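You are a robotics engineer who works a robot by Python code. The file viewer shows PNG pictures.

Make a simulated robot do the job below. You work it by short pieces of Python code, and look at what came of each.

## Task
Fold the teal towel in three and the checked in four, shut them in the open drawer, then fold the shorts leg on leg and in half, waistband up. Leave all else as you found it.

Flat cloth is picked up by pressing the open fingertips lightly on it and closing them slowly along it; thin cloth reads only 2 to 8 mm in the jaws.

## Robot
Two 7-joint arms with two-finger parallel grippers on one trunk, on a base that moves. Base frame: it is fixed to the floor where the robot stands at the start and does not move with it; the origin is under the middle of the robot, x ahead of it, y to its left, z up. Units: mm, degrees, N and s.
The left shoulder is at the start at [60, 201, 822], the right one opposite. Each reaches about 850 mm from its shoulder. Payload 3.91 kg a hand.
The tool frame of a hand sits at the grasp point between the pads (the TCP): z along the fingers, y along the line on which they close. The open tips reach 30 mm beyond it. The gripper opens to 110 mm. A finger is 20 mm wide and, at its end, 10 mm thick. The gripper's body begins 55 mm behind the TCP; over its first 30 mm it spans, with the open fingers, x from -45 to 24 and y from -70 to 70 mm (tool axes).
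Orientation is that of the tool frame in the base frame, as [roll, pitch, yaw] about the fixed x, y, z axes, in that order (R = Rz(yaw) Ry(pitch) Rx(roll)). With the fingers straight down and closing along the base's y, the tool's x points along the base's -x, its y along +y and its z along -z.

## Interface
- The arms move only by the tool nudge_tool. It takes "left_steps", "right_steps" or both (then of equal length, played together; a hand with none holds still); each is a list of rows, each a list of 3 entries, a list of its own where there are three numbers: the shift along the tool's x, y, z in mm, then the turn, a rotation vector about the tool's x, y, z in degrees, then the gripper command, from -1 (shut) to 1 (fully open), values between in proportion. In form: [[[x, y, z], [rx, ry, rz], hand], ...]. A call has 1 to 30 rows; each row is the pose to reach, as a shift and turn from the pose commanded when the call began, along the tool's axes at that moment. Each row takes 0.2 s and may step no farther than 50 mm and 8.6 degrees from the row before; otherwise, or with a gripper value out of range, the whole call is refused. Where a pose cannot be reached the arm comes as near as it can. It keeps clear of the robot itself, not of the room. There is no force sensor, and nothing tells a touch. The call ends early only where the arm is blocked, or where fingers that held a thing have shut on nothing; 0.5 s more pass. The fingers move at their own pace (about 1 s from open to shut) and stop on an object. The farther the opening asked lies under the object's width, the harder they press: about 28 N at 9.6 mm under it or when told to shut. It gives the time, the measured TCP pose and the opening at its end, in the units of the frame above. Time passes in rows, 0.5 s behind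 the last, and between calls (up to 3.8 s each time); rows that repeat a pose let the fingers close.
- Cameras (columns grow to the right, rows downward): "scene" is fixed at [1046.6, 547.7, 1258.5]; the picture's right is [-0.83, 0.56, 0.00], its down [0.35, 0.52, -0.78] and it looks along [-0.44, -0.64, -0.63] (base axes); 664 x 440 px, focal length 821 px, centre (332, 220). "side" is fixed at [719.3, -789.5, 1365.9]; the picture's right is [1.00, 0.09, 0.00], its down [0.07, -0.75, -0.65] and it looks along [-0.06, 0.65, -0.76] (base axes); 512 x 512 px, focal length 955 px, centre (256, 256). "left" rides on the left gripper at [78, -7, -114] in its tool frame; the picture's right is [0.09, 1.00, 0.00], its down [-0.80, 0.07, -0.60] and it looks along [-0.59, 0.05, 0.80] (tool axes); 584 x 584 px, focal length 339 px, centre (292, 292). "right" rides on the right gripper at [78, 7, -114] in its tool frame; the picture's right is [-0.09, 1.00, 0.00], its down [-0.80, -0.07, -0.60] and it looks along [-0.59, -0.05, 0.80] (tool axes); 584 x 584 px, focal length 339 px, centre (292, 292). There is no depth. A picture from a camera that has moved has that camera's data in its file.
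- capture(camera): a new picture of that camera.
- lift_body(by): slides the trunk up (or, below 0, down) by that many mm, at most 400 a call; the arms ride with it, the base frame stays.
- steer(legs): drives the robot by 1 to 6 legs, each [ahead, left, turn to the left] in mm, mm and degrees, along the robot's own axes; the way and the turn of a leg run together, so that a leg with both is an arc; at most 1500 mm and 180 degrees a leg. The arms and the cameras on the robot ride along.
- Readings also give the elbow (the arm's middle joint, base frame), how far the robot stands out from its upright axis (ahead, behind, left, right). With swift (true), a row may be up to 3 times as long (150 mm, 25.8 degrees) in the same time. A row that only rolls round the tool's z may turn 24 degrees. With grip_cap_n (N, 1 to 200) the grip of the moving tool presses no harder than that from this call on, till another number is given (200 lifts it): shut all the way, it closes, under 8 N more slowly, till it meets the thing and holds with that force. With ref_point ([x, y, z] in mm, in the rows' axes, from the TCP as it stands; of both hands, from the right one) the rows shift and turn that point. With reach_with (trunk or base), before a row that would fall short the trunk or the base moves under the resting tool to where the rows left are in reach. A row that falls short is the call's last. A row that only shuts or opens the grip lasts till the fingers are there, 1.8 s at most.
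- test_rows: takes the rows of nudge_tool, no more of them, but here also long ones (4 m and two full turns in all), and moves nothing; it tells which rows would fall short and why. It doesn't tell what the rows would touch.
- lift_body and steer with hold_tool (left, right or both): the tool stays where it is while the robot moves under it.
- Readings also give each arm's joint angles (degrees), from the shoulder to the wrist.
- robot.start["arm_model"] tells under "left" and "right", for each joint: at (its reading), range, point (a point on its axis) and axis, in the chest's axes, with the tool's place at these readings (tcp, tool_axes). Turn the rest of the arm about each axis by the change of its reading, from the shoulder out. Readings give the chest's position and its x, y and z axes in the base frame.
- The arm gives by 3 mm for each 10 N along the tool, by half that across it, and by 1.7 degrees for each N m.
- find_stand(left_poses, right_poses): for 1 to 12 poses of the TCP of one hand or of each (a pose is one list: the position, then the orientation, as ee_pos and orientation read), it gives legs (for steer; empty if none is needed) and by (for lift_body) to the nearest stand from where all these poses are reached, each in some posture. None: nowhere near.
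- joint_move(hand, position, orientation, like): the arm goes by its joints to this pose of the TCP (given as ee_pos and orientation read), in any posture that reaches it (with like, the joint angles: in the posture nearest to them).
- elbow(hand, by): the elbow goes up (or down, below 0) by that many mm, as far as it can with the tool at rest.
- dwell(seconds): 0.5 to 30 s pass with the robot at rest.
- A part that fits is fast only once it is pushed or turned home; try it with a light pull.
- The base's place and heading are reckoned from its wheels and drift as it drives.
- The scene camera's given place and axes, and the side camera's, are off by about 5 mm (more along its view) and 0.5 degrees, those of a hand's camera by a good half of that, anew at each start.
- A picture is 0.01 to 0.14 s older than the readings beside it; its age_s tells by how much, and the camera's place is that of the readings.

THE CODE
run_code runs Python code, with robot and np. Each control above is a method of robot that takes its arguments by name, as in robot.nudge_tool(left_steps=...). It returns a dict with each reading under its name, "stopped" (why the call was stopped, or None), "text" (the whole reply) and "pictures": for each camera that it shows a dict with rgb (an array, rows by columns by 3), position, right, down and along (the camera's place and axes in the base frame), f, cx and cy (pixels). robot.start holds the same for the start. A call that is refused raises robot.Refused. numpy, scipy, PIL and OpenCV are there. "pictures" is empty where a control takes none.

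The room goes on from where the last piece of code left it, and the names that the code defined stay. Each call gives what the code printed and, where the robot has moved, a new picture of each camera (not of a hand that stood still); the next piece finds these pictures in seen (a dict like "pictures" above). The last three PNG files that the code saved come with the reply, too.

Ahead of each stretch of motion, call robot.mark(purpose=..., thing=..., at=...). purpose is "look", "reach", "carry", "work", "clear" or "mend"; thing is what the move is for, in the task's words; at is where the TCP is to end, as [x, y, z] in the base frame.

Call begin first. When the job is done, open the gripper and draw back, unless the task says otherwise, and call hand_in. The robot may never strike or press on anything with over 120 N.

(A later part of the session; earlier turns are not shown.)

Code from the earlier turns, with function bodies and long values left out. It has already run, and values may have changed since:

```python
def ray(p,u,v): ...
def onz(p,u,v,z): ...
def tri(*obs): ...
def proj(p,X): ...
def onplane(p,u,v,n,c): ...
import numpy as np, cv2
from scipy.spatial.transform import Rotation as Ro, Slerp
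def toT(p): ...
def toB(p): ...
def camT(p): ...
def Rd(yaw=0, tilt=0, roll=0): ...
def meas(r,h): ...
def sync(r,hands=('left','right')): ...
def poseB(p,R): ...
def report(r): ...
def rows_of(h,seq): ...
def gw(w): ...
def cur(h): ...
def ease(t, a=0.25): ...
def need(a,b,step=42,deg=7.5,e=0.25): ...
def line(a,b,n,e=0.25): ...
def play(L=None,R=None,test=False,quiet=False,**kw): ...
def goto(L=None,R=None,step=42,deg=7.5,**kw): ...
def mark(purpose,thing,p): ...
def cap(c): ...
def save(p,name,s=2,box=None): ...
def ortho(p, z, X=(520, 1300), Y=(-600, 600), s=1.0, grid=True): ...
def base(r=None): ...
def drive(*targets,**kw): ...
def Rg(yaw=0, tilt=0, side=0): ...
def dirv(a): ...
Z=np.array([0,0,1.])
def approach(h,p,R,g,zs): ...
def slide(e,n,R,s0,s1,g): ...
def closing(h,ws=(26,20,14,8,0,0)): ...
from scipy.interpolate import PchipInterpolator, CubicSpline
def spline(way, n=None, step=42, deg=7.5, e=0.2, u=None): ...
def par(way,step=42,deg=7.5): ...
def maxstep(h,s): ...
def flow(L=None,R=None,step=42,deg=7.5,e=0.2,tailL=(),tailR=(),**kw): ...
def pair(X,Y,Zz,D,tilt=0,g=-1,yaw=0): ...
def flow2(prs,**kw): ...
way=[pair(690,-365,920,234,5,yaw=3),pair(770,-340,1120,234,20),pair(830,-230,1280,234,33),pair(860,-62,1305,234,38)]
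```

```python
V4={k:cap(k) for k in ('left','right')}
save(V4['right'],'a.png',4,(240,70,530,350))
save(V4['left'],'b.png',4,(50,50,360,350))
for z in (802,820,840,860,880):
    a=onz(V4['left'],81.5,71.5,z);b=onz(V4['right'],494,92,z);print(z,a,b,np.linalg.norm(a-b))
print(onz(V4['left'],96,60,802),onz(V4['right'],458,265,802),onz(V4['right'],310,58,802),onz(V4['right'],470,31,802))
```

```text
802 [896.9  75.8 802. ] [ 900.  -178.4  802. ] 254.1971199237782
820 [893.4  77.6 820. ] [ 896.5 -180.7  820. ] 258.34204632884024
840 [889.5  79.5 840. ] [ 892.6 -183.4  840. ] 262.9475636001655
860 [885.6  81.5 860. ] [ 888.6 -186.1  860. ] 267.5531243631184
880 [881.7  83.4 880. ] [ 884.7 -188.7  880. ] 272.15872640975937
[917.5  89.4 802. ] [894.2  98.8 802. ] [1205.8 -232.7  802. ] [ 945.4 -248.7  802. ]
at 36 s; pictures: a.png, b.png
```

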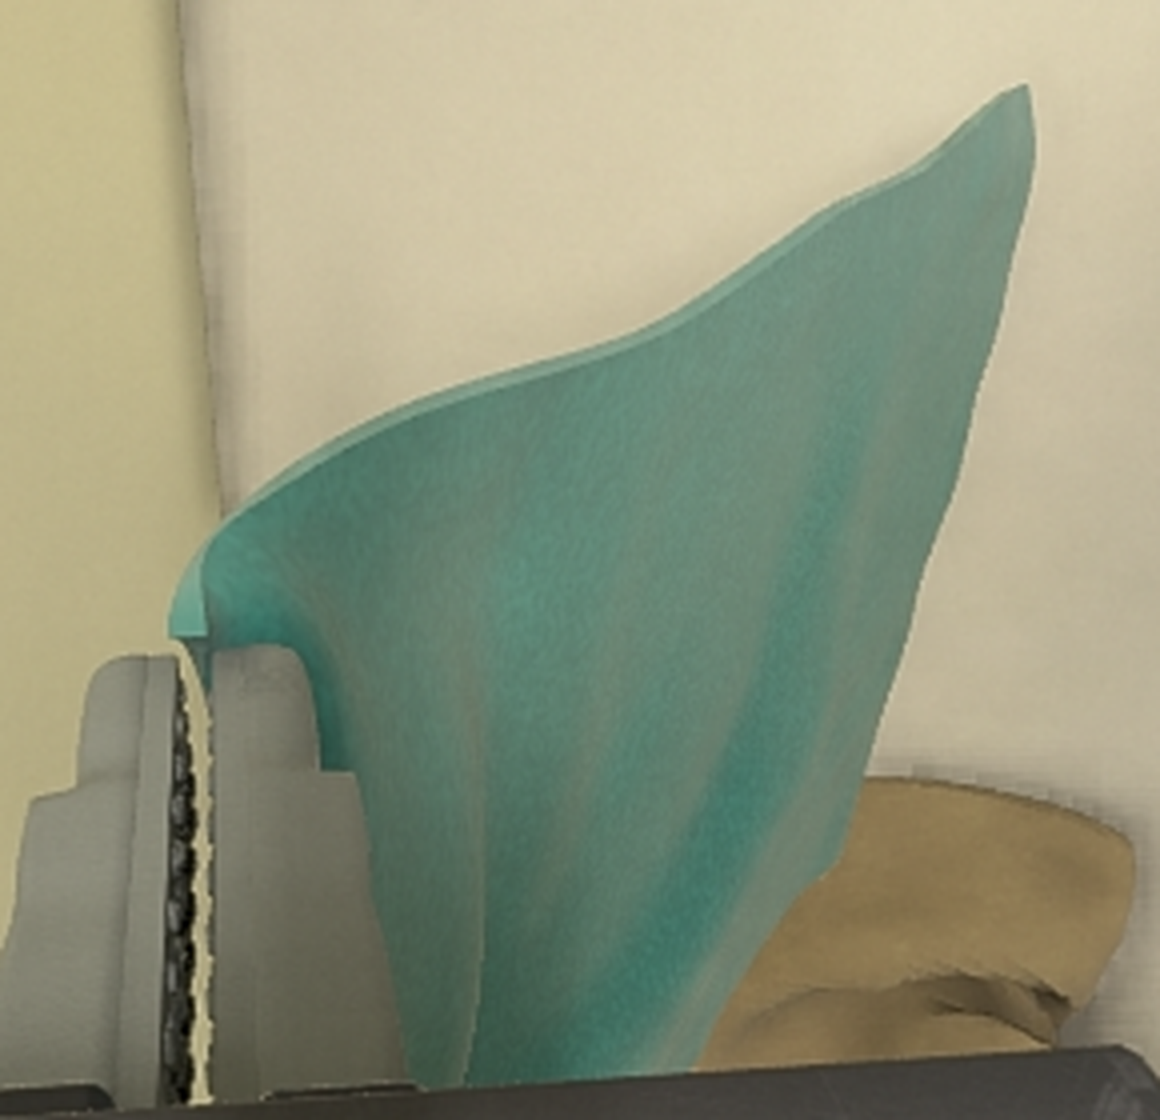

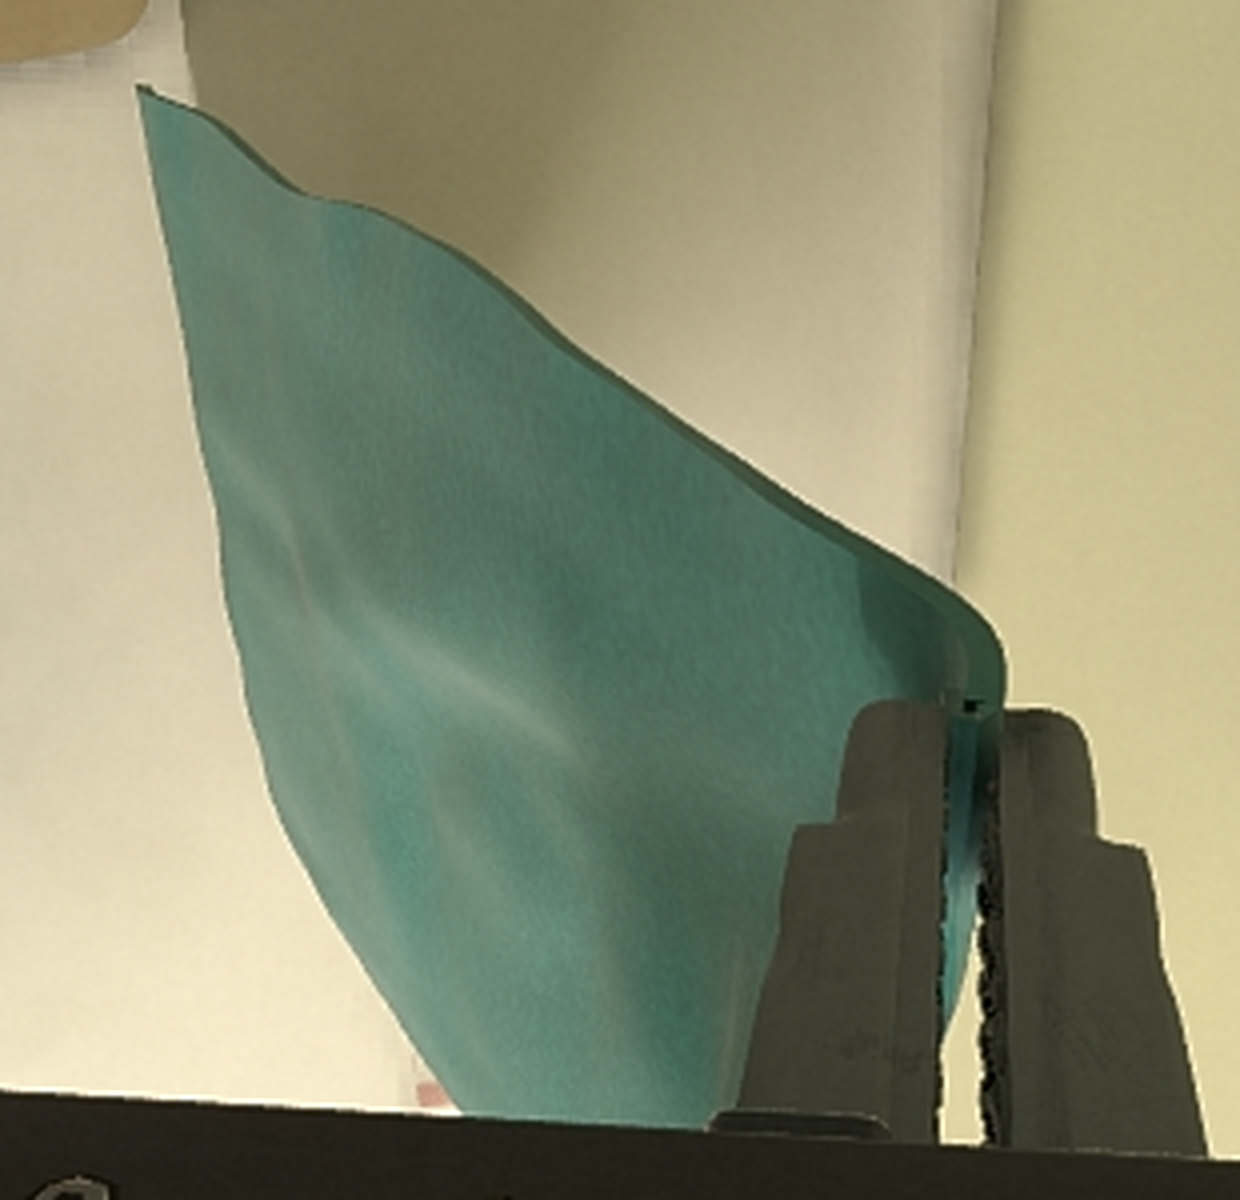

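```python
ZT=802.
def tp(X,Y,h,D,tilt=0,g=-1,yaw=0):
    a,b=pair(X,Y,ZT+h,D,tilt,g,yaw)
    return (a[0]-30*a[1][:,2],a[1],g),(b[0]-30*b[1][:,2],b[1],g)
YC=-66
way=[tp(850,YC,440,235,34),tp(810,YC,410,235,30),tp(750,YC,360,235,22),tp(670,YC,290,235,12),tp(610,YC,235,235,3),tp(572,YC,195,235,-4)]
t=flow2(way,step=28,test=True)
if 'every row' in t['text']:
    mark('work','teal towel, laying it flat',[572,YC,1027])
    r=flow2(way,step=28)
```

```text
rows 19
every row is in reach
rows 19
t 40.8 stopped: None
  left T [ 573.2   51.3 1027.2] cmd-meas [ 0.9  0.2 -0.3] ang 0.3 w 4.2 q [-0.9, 9.6, 3.4, 120.4, -24.0, 58.4, -71.0] elb [ 348.  136. 1414.]
  right T [ 573.8 -183.5 1026.7] cmd-meas [0.3 0.  0.2] ang 0.3 w 2.6 q [-27.1, 30.5, 13.8, 109.6, -23.2, 59.3, -33.7] elb [ 446. -406. 1401.]
  chest [ 235. -178. 1101.] base [-148.7, -254.2, -81.9]
at 41 s; pictures: scene, right, left, side
```

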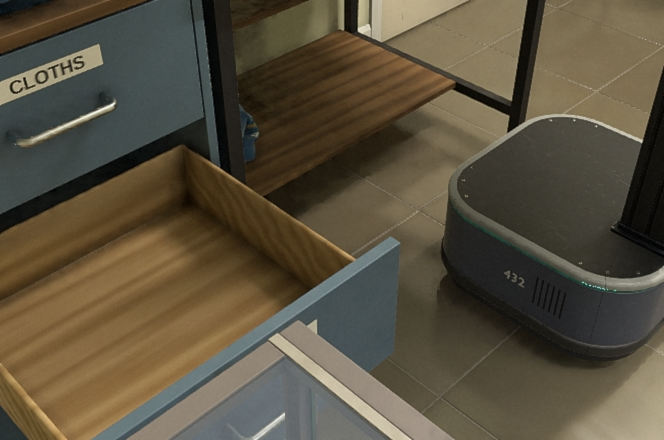

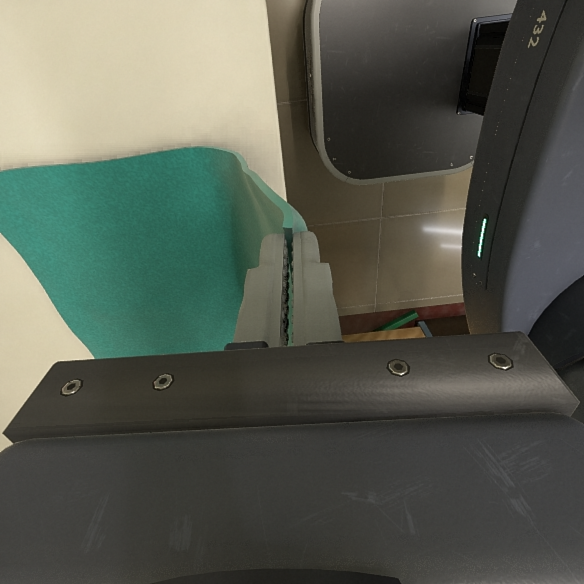

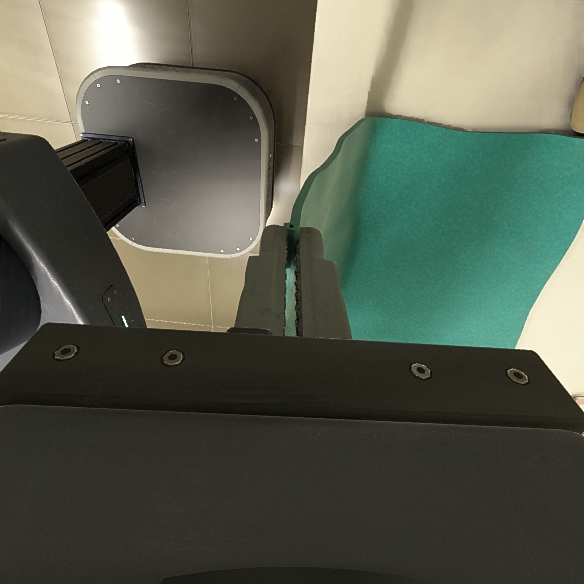

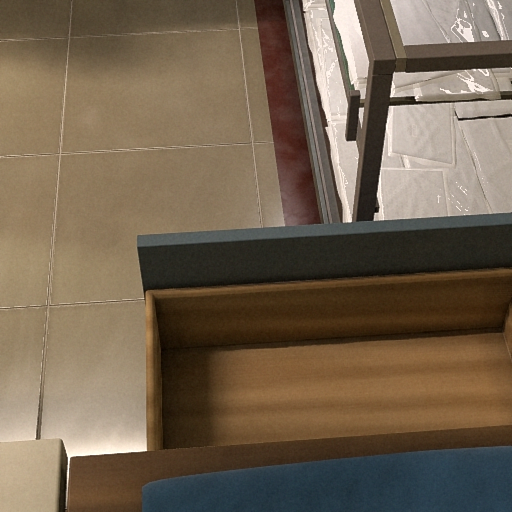

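```python
V5={k:camT(v) for k,v in seen.items()}
def both(V,z,X,Y,s,name='c.png'):
    a=ortho(V['left'],z,X,Y,s);b=ortho(V['right'],z,X,Y,s); save(np.concatenate([a,b],1),name,1)
both(V5,805,(520,950),(-260,130),1.8)
for uv in ((583,223),(545,280),(519,345),(365,117),(400,117),(450,128)): print('L',uv,onz(V5['left'],*uv,805))
for uv in ((1,233),(40,285),(93,355),(190,147),(235,153)): print('R',uv,onz(V5['right'],*uv,805))
print('edge',onz(V5['left'],317,0,802),onz(V5['left'],303,170,802),onz(V5['right'],265,0,802),onz(V5['right'],286,190,802))
```

```text
L (583, 223) [857.5   7.9 805. ]
L (545, 280) [856.3 -62.2 805. ]
L (519, 345) [ 875.9 -162.9  805. ]
L (365, 117) [620.4  81.1 805. ]
L (400, 117) [650.6  84.1 805. ]
L (450, 128) [696.3  79.8 805. ]
R (1, 233) [ 864.7 -131.9  805. ]
R (40, 285) [859.6 -65.5 805. ]
R (93, 355) [850.1  51.5 805. ]
R (190, 147) [ 652.5 -193.1  805. ]
R (235, 153) [ 612.6 -183.5  805. ]
edge [567.9 155.6 802. ] [570.9  28.7 802. ] [ 569.6 -289.5  802. ] [ 568.6 -142.   802. ]
at 41 s; pictures: c.png
```

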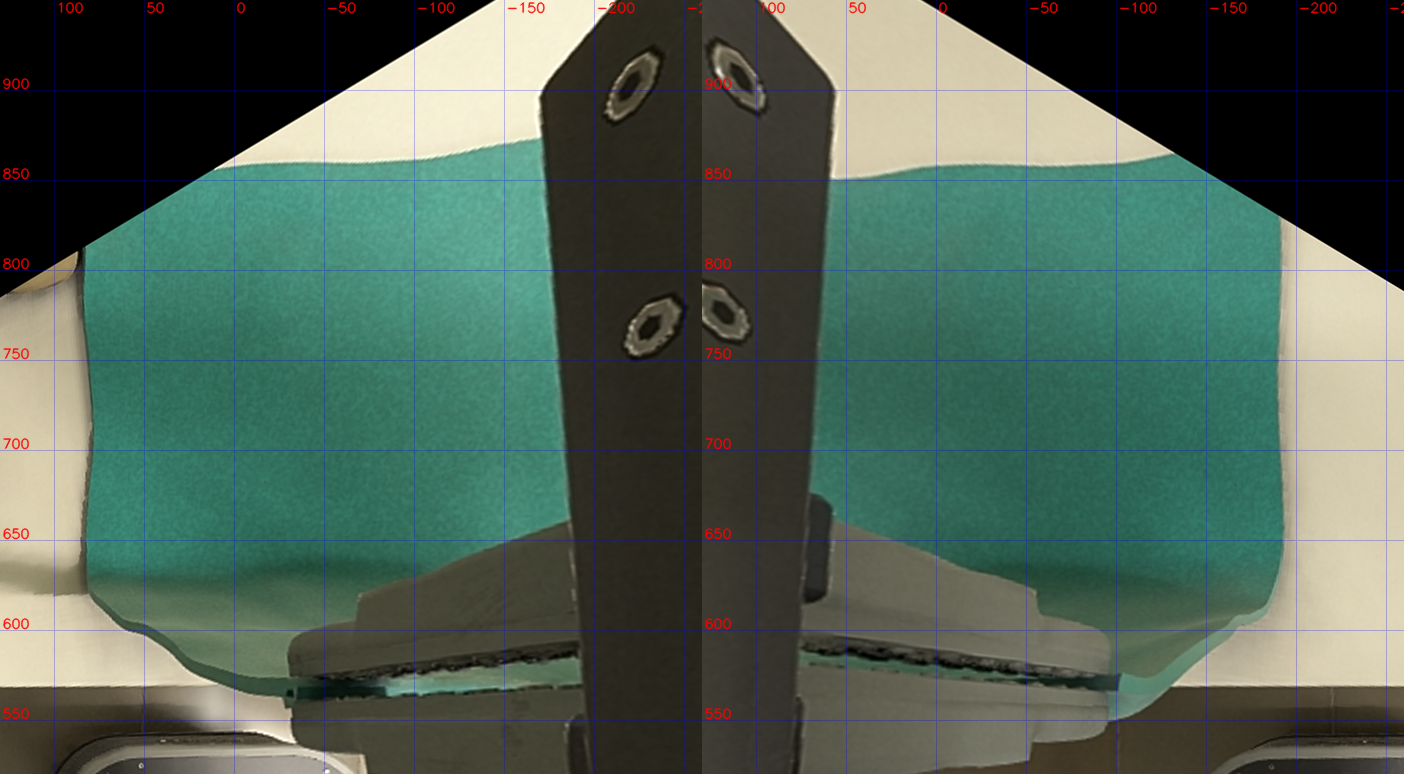

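```python
print('strip',tri((V5['right'],484,238),(V5['left'],126,323)), tri((V5['right'],485,220),(V5['left'],130,328)))
def th(h,X,Y,hh,tilt=0,g=-1,yaw=None,side=0):
    R=Rg((-90 if h=='left' else 90) if yaw is None else yaw,tilt,side)
    return (np.array([X,Y,ZT+hh])-30*R[:,2],R,g)
flow([th('left',530,55,190,-10)],[th('right',500,-178,190,-10)],test=True)
```

```text
strip (array([ 408.9, -114.8,  894.1]), [0.8, 0.8]) (array([ 407.6, -127.9,  887.4]), [0.7, 0.7])
rows 3
every row is in reach
at 41 s; pictures: scene, side
```

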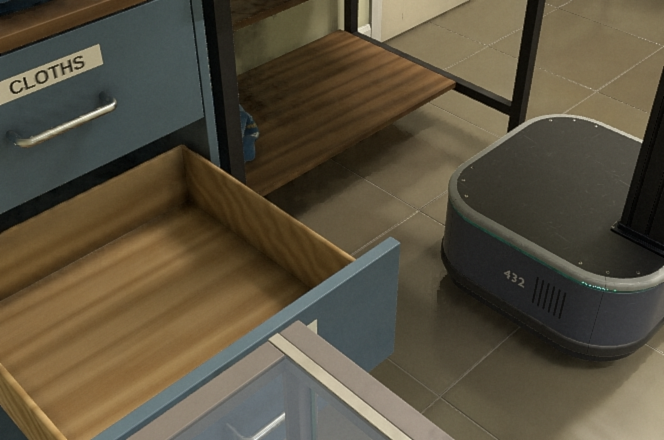

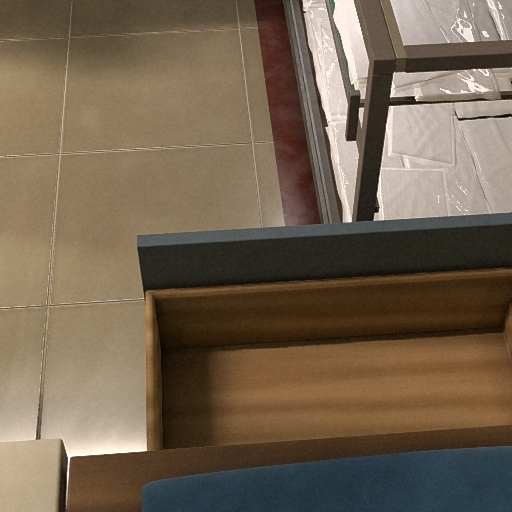

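```python
mark('work','teal towel, pulling it smooth',[500,-176,1025])
r=flow([th('left',530,55,192,-3)],[th('right',500,-178,192,-3)],step=20)
V6={k:cap(k) for k in ('left','right')}
both(V6,805,(480,950),(-260,130),1.8)
```

```text
rows 5
t 42.5 stopped: None
  left T [ 530.7   54.7 1025. ] cmd-meas [ 0.9  0.3 -1. ] ang 0.0 w 4.2 q [-0.6, 2.4, 3.2, 128.8, -24.3, 55.8, -70.9] elb [ 306.  138. 1418.]
  right T [ 501.  -178.8 1023.8] cmd-meas [0.6 0.8 0.2] ang 0.3 w 2.6 q [-33.2, 25.3, 16.3, 120.7, -21.9, 54.7, -24.2] elb [ 415. -410. 1415.]
  chest [ 234. -178. 1101.] base [-148.7, -254.2, -81.9]
at 43 s; pictures: scene, right, left, side, c.png
```

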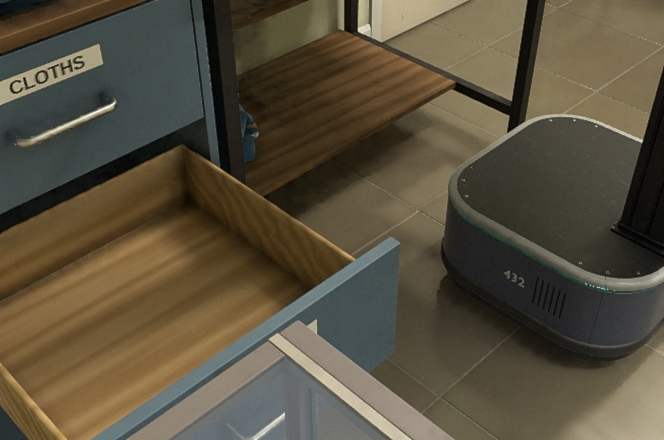

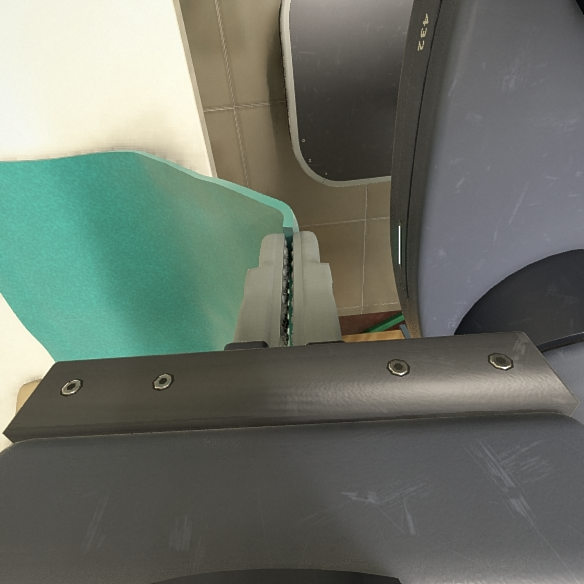

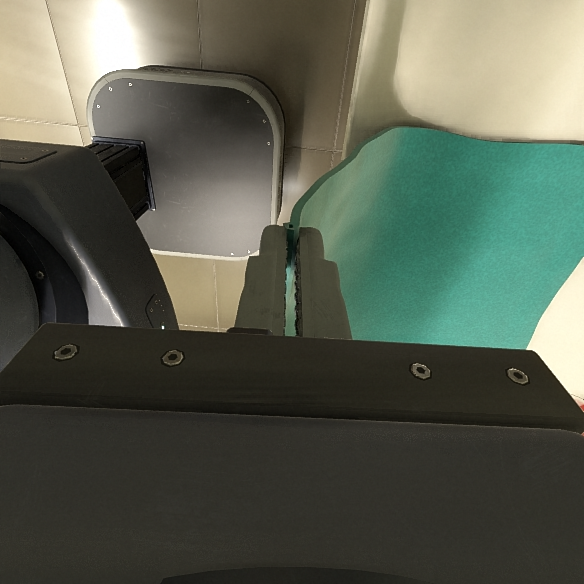

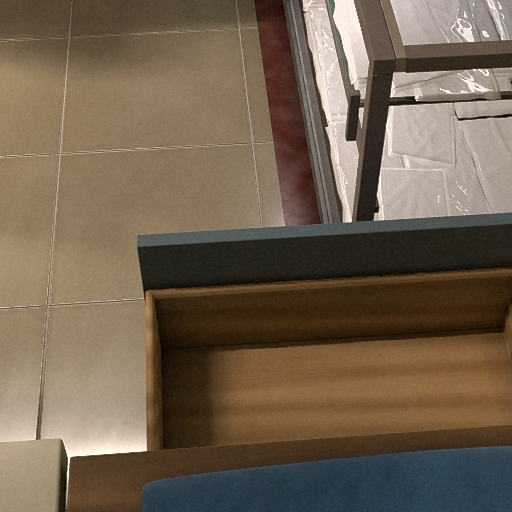

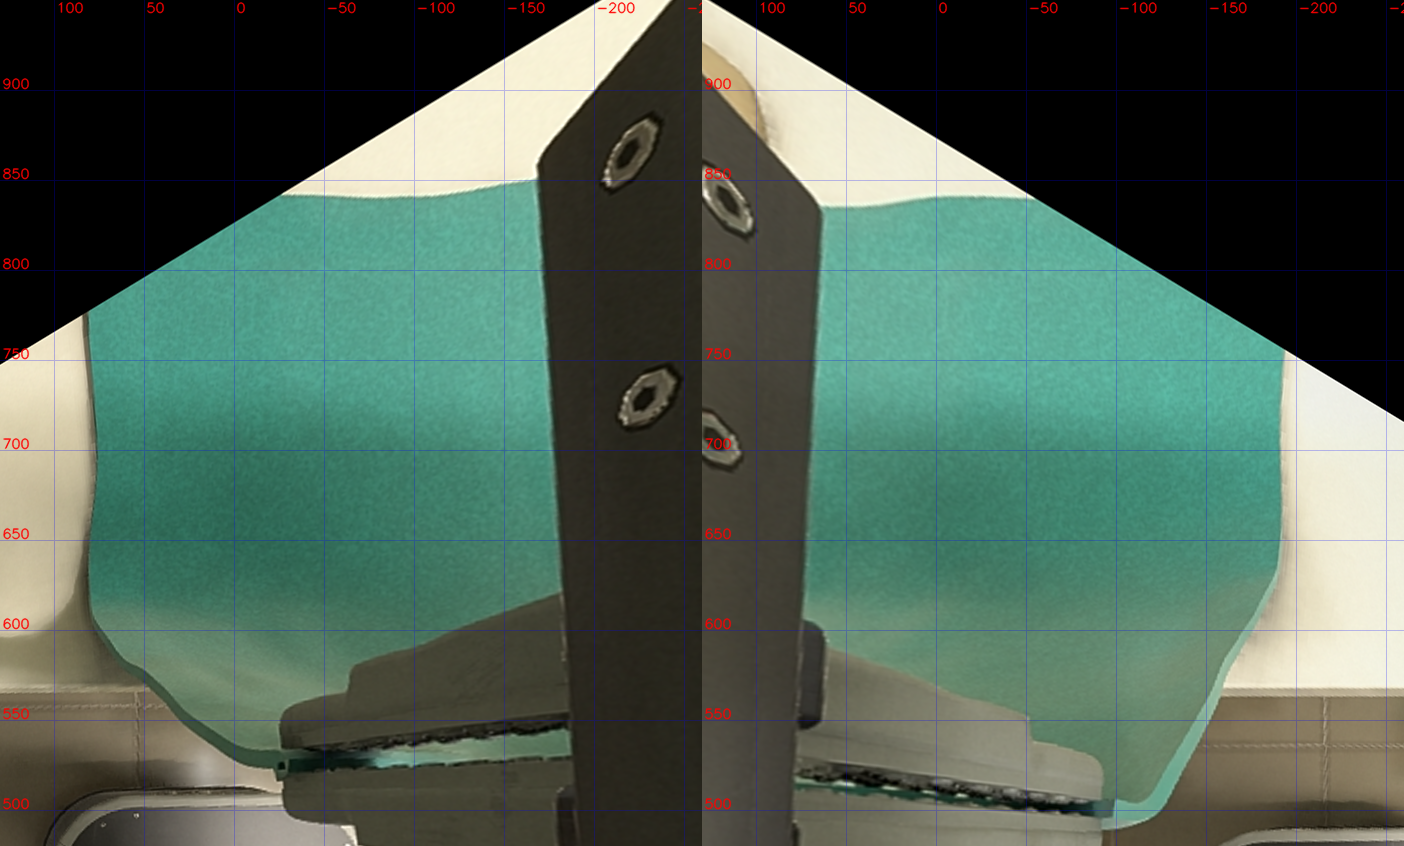

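```python
wl=[th('left',548,58,160,-10),th('left',600,61,108,-20),th('left',640,62,52,-30),th('left',655,62,15,-35)]
wr=[th('right',555,-177,168,-10),th('right',622,-176,114,-20),th('right',669,-176,55,-30),th('right',686,-176,15,-35)]
t=flow(wl,wr,step=24,test=True)
if 'every row' in t['text']:
    mark('work','teal towel, first third',[690,-176,842])
    r=flow(wl,wr,step=24)
    V7={k:cap(k) for k in ('left','right')}
    both(V7,808,(480,950),(-260,130),1.8)
```

```text
rows 16
every row is in reach
rows 16
t 47.0 stopped: None
  left T [670.9  61.8 842.4] cmd-meas [ 1.3  0.2 -0.8] ang 0.4 w 4.2 q [7.1, 60.4, -0.5, 79.0, -21.1, 75.6, -79.6] elb [ 583.  115. 1245.]
  right T [ 703.1 -176.4  841.6] cmd-meas [ 0.1  0.4 -0. ] ang 0.3 w 2.6 q [-11.2, 78.3, 11.6, 58.1, -16.8, 84.2, -58.0] elb [ 618. -341. 1187.]
  chest [ 236. -178. 1101.] base [-148.7, -254.2, -81.9]
at 47 s; pictures: scene, right, left, side, c.png
```

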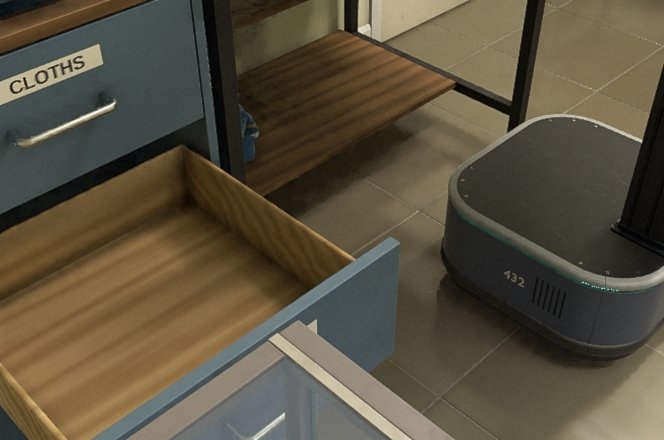

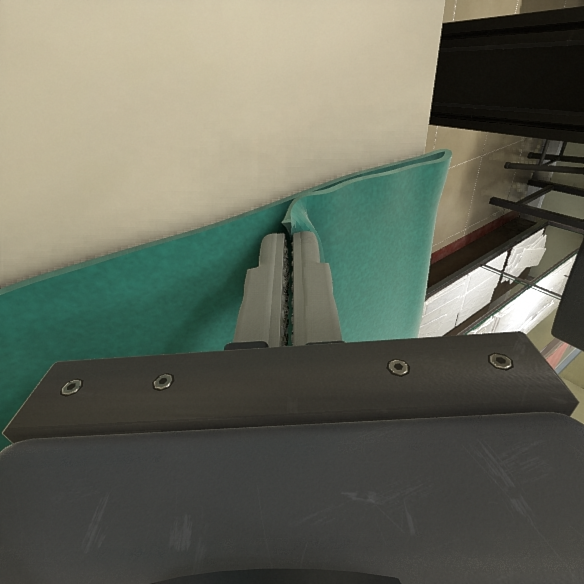

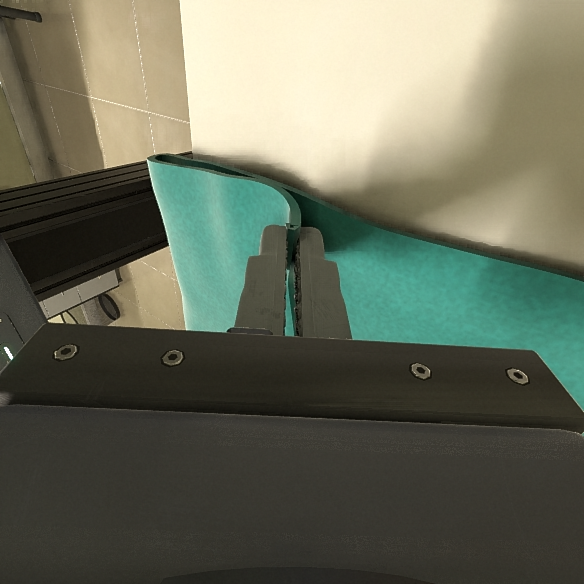

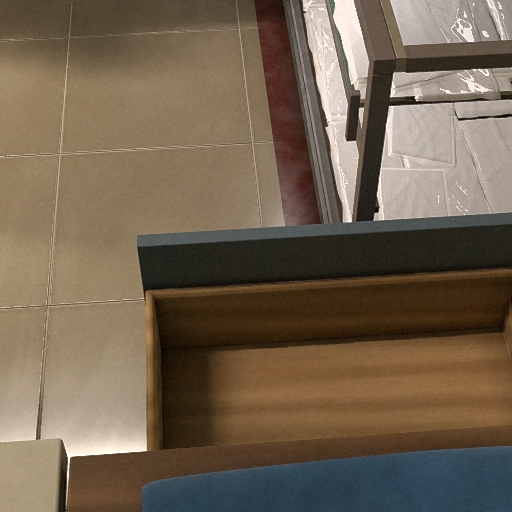

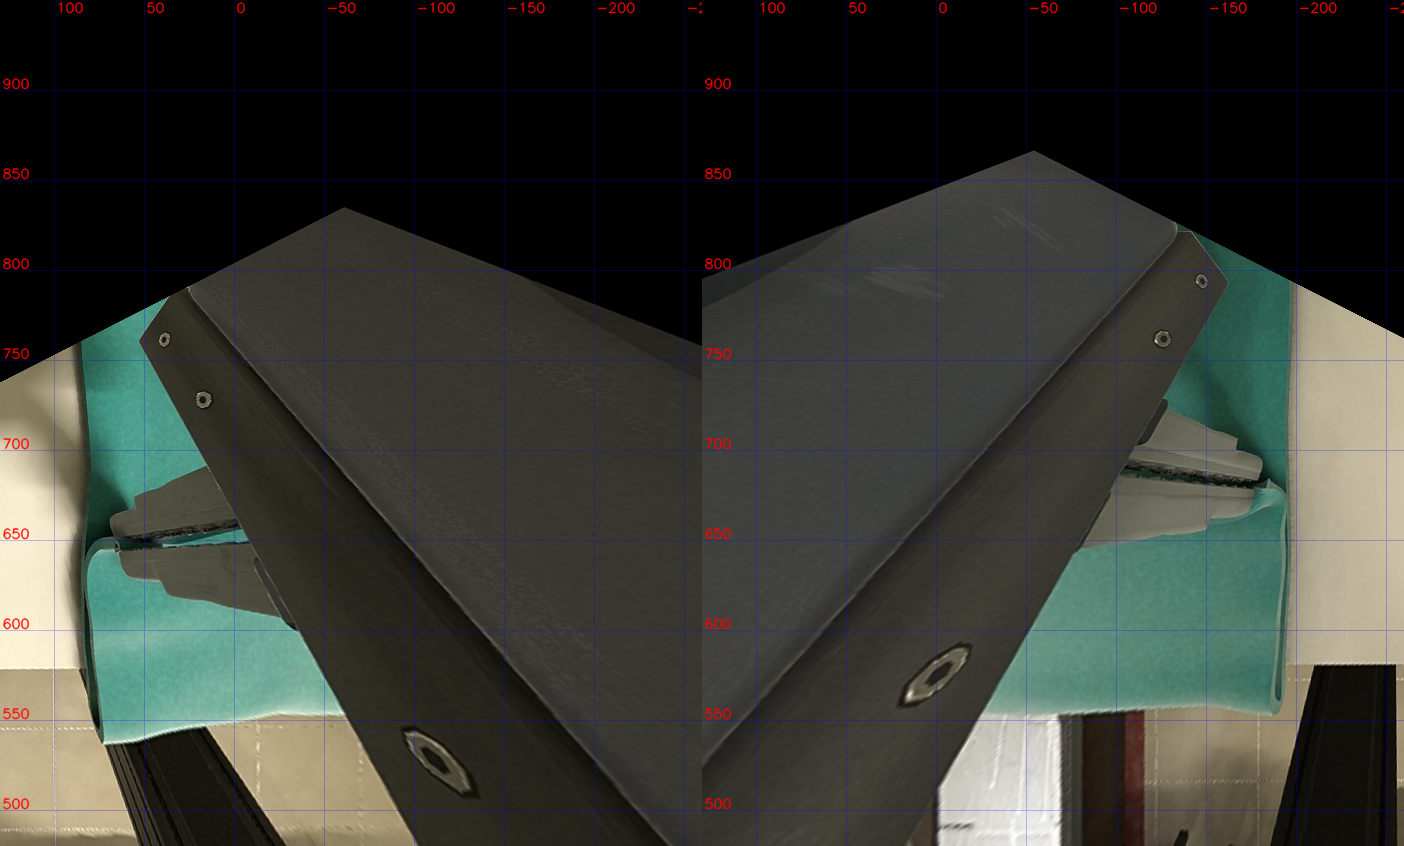

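```python
def release(h,w=20,up=3,n=3):
    p,R,g=cur(h)
    return [(p+Z*up*(i+1)/n,R,gw(w)) for i in range(n)]
mark('clear','teal towel',[720,-176,870])
rl,rr=release('left'),release('right')
def cont(h,pre,way,step=40):
    w=[pre[-1]]+way; return pre+spline(w,step=step)
sl=cont('left',rl,[th('left',675,62,42,-33,gw(26)),th('left',750,64,80,-16,gw(40)),th('left',815,66,85,0,gw(44))])
sr=cont('right',rr,[th('right',706,-176,42,-33,gw(26)),th('right',775,-178,80,-16,gw(40)),th('right',832,-179,85,0,gw(44))])
print(len(sl),len(sr),maxstep('left',sl),maxstep('right',sr))
r=play(sl,sr)
V8={k:cap(k) for k in ('left','right')}
both(V8,806,(600,950),(-260,130),1.8)
```

```text
10 10 (np.float64(34.427880260160144), np.float64(6.935909623782096)) (np.float64(32.531399688150266), np.float64(6.935909623782096))
t 49.5 stopped: None
  left T [814.2  66.  918.7] cmd-meas [ 0.8 -0.  -1.7] ang 0.2 w 43.1 q [4.2, 51.1, 1.7, 73.2, -25.5, 57.4, -79.2] elb [ 554.  115. 1294.]
  right T [ 832.2 -179.1  917.5] cmd-meas [-0.2  0.1 -0.5] ang 0.0 w 43.6 q [-16.7, 67.6, 6.9, 56.7, -27.8, 65.6, -56.1] elb [ 593. -338. 1253.]
  chest [ 236. -178. 1101.] base [-148.7, -254.2, -81.9]
at 49 s; pictures: scene, right, left, side, c.png
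```

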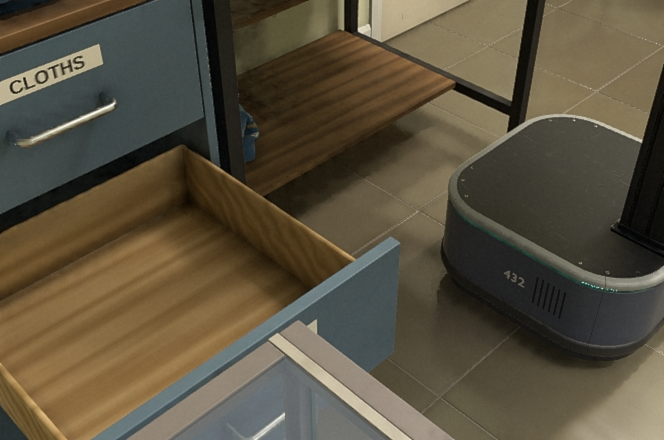

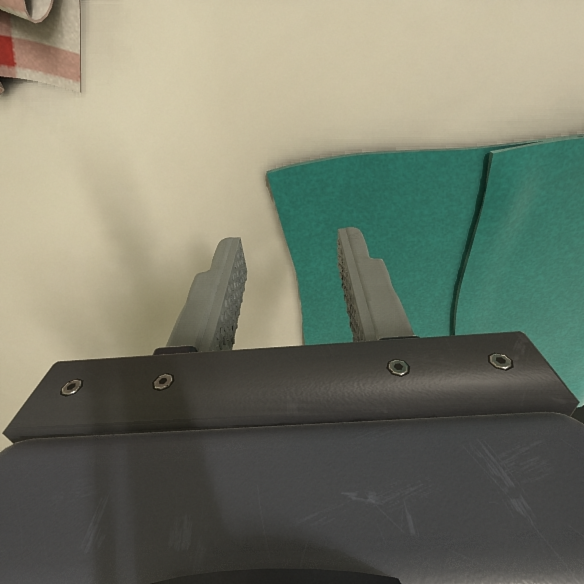

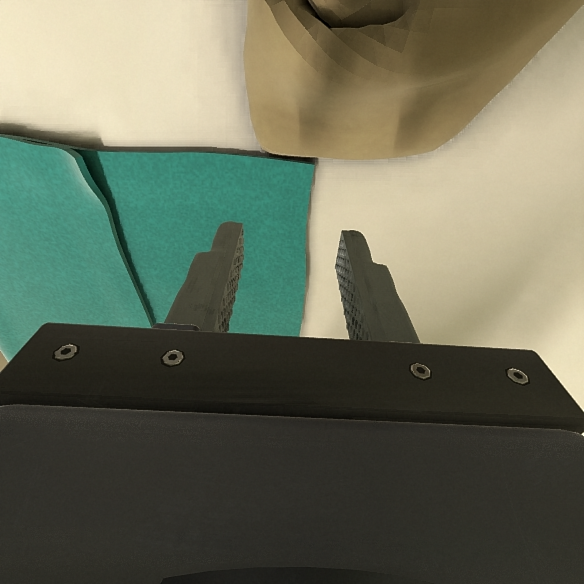

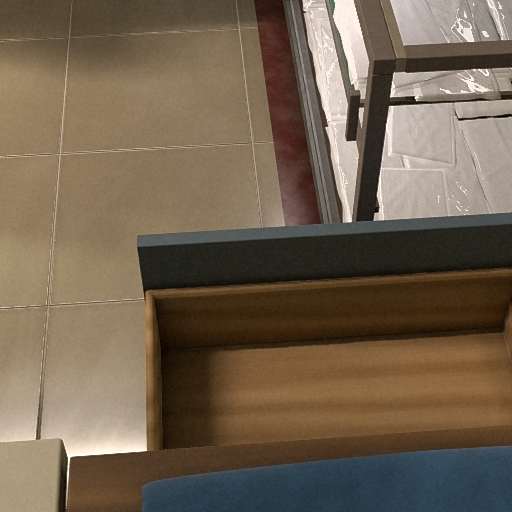

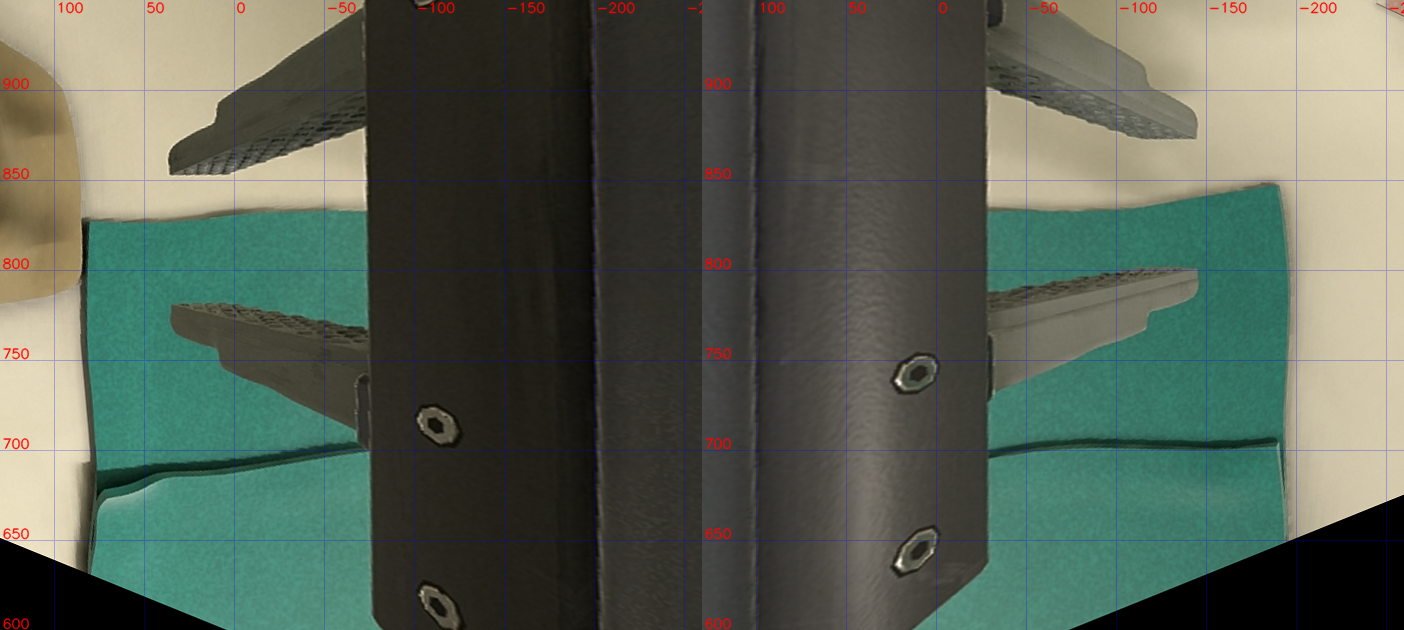

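```python
def pinch(h,e,nout,R,bite=33,gap=3,press=830.5,keep=1.0,nrows=6,pre=14,step=36):
    # e: point on the cloth's edge; nout: outward normal; the inner finger stays put
    w=bite+gap; c=e+nout*(gap-w/2); c[2]=0
    s=spline([cur(h),(c+Z*(press+pre),R,gw(w))],step=step)
    s+=[(c+Z*(press+6),R,gw(w)),(c+Z*press,R,gw(w)),(c+Z*(press-0.1),R,gw(w))]
    cl=[]
    for i in range(1,nrows+1):
        wi=w*(1-i/nrows); cl.append((c-nout*keep*(w-max(wi,5))/2+Z*(press+0.05*(i%2)),R,gw(wi)))
    cl+=[(cl[-1][0]+Z*0.1,R,-1),(cl[-1][0],R,-1)]
    return s,cl
def pad_front(a,b,ha='left',hb='right'):
    n=max(len(a),len(b)); return [cur(ha)]*(n-len(a))+a,[cur(hb)]*(n-len(b))+b
aL,cL=pinch('left',np.array([827,66,0.]),dirv(0),Rg(-90))
aR,cR=pinch('right',np.array([846,-175,0.]),dirv(9),Rg(99))
aL,aR=pad_front(aL,aR)
mark('reach','teal towel far corners',[830,-175,831])
r=play(aL+cL,aR+cR)
```

```text
t 53.1 stopped: None
  left T [796.6  65.5 833.3] cmd-meas [-0.1  0.5 -2.8] ang 0.3 w 4.4 q [6.5, 58.2, -0.3, 77.1, -27.8, 45.8, -76.9] elb [ 576.  116. 1257.]
  right T [ 816.2 -179.8  833.8] cmd-meas [-0.4  0.  -3.3] ang 0.4 w 4.4 q [-14.4, 73.7, 6.3, 61.5, -31.4, 54.8, -61.6] elb [ 608. -336. 1218.]
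  chest [ 235. -178. 1101.] base [-148.7, -254.2, -81.9]
at 53 s; pictures: scene, right, left, side
```

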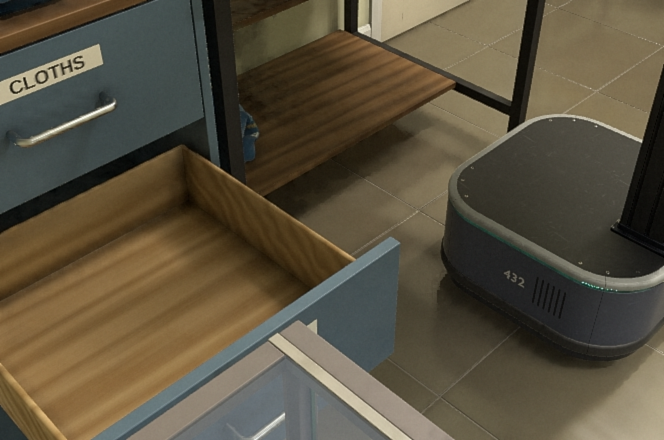

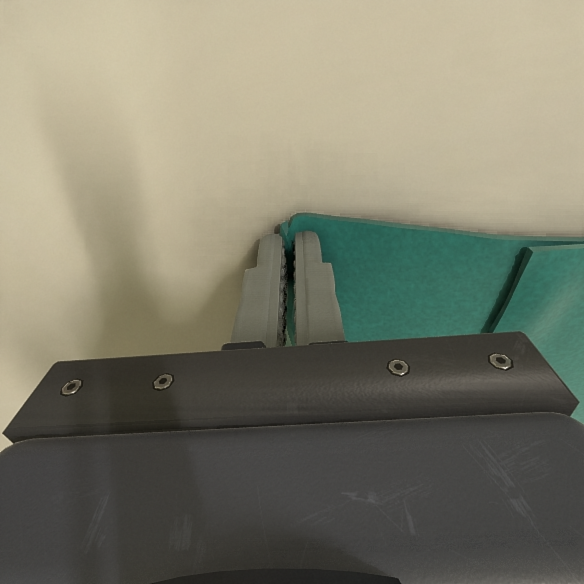

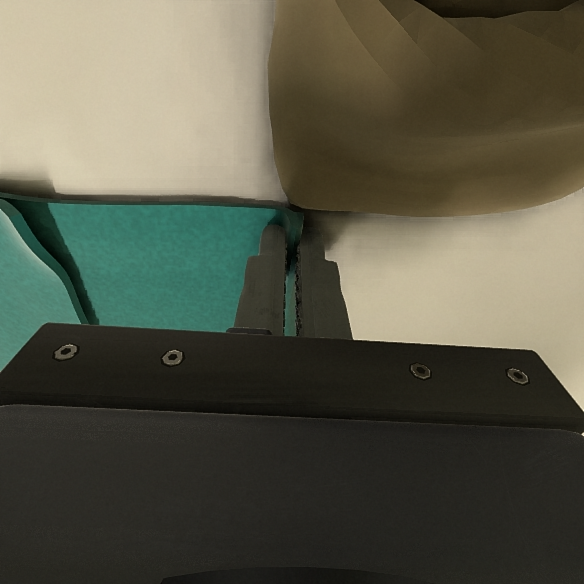

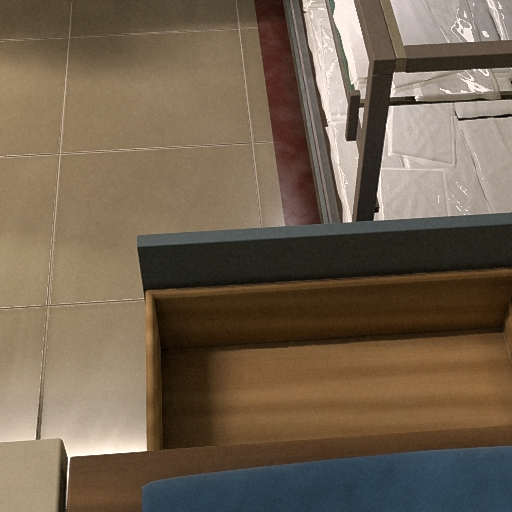

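```python
V9={k:camT(v) for k,v in seen.items()}
print(onz(V9['right'],524,247,808),onz(V9['right'],492,330,808),onz(V9['left'],80,320,810),onz(V9['left'],5,200,812))
save(V9['right'],'a.png',6,(230,190,370,330));save(V9['left'],'b.png',6,(230,180,370,320))
def arc(h,x1,r0,xend,Y,hend,tilt1,sgn=-1,tilt0=0,k=0.92,angs=(25,55,90,125,155)):
    out=[]
    for a in angs:
        t=a/180; r_=(r0*(1-t)+abs(xend-x1)*t)*(1-(1-k)*np.sin(np.radians(a)))
        out.append(th(h,x1-sgn*r_*np.cos(np.radians(a)),Y,r_*np.sin(np.radians(a))+hend*t,tilt0+(tilt1-tilt0)*t))
    return out+[th(h,xend,Y,hend,tilt1)]
wl=arc('left',688,108,578,65,17,24); wr=arc('right',711,105,600,-178,17,24)
flow(wl,wr,step=26,test=True)
```

```text
[ 708.5 -188.4  808. ] [ 701.6 -136.4  808. ] [687.4  13.4 810. ] [676.5  80.  812. ]
rows 17
every row is in reach
at 53 s; pictures: scene, side, a.png, b.png
```

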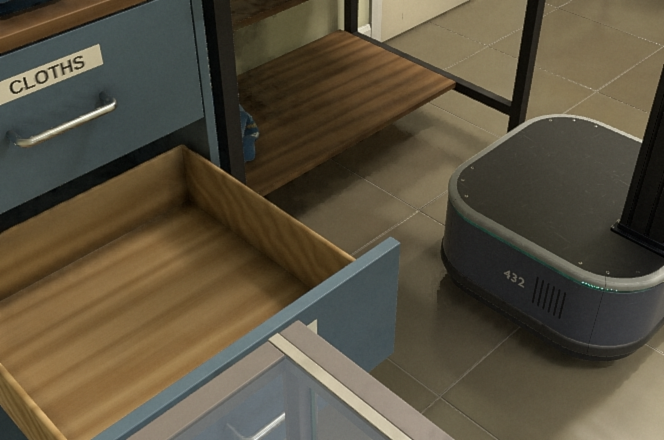

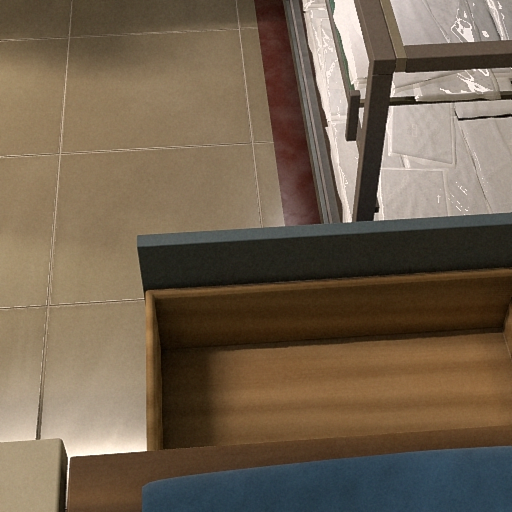

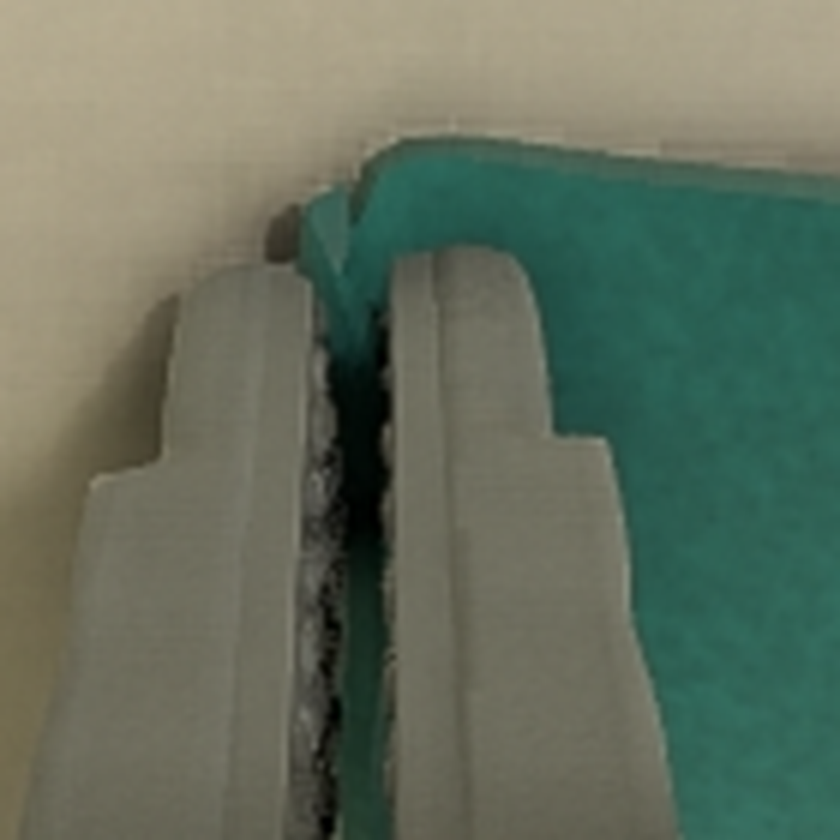

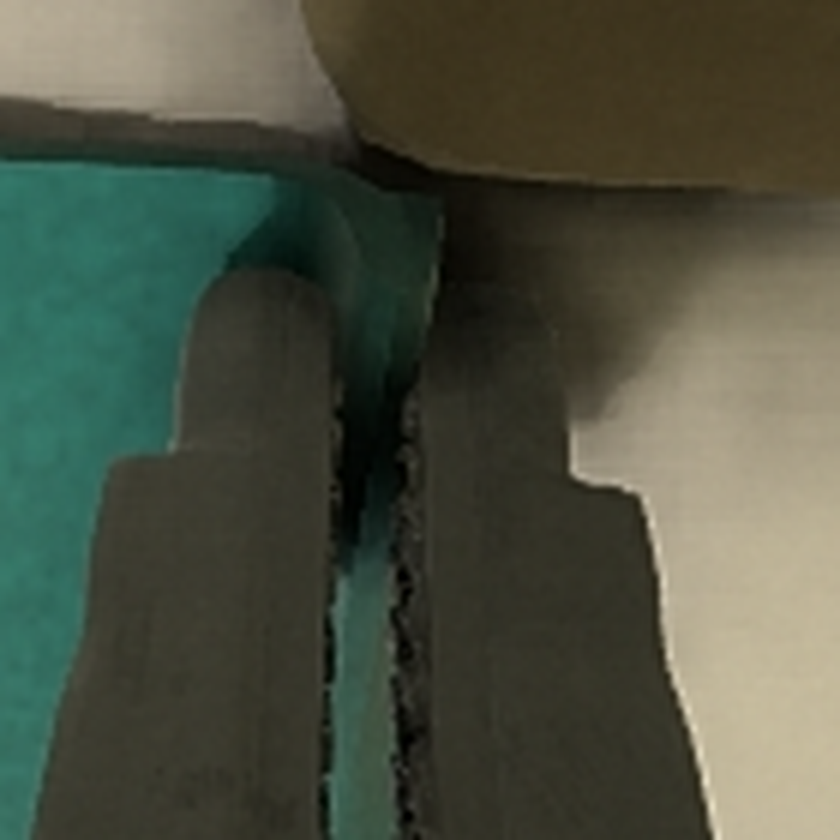

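```python
mark('work','teal towel, second third',[590,-178,846])
r=flow(wl,wr,step=26)
V10={k:cap(k) for k in ('left','right')}
both(V10,812,(480,800),(-260,130),1.8)
```

```text
rows 17
t 57.0 stopped: None
  left T [564.2  65.1 846.9] cmd-meas [ 1.6 -0.1 -0.5] ang 0.2 w 4.4 q [-30.1, 58.0, -53.2, 143.9, -35.3, -41.5, -56.2] elb [ 540.  -50. 1318.]
  right T [ 587.5 -178.3  848.5] cmd-meas [ 0.3  0.3 -2.1] ang 0.1 w 4.2 q [-76.4, 70.6, -40.7, 125.8, -47.5, -9.8, 11.8] elb [ 368. -127. 1313.]
  chest [ 234. -178. 1101.] base [-148.7, -254.2, -81.9]
at 57 s; pictures: scene, right, left, side, c.png
```

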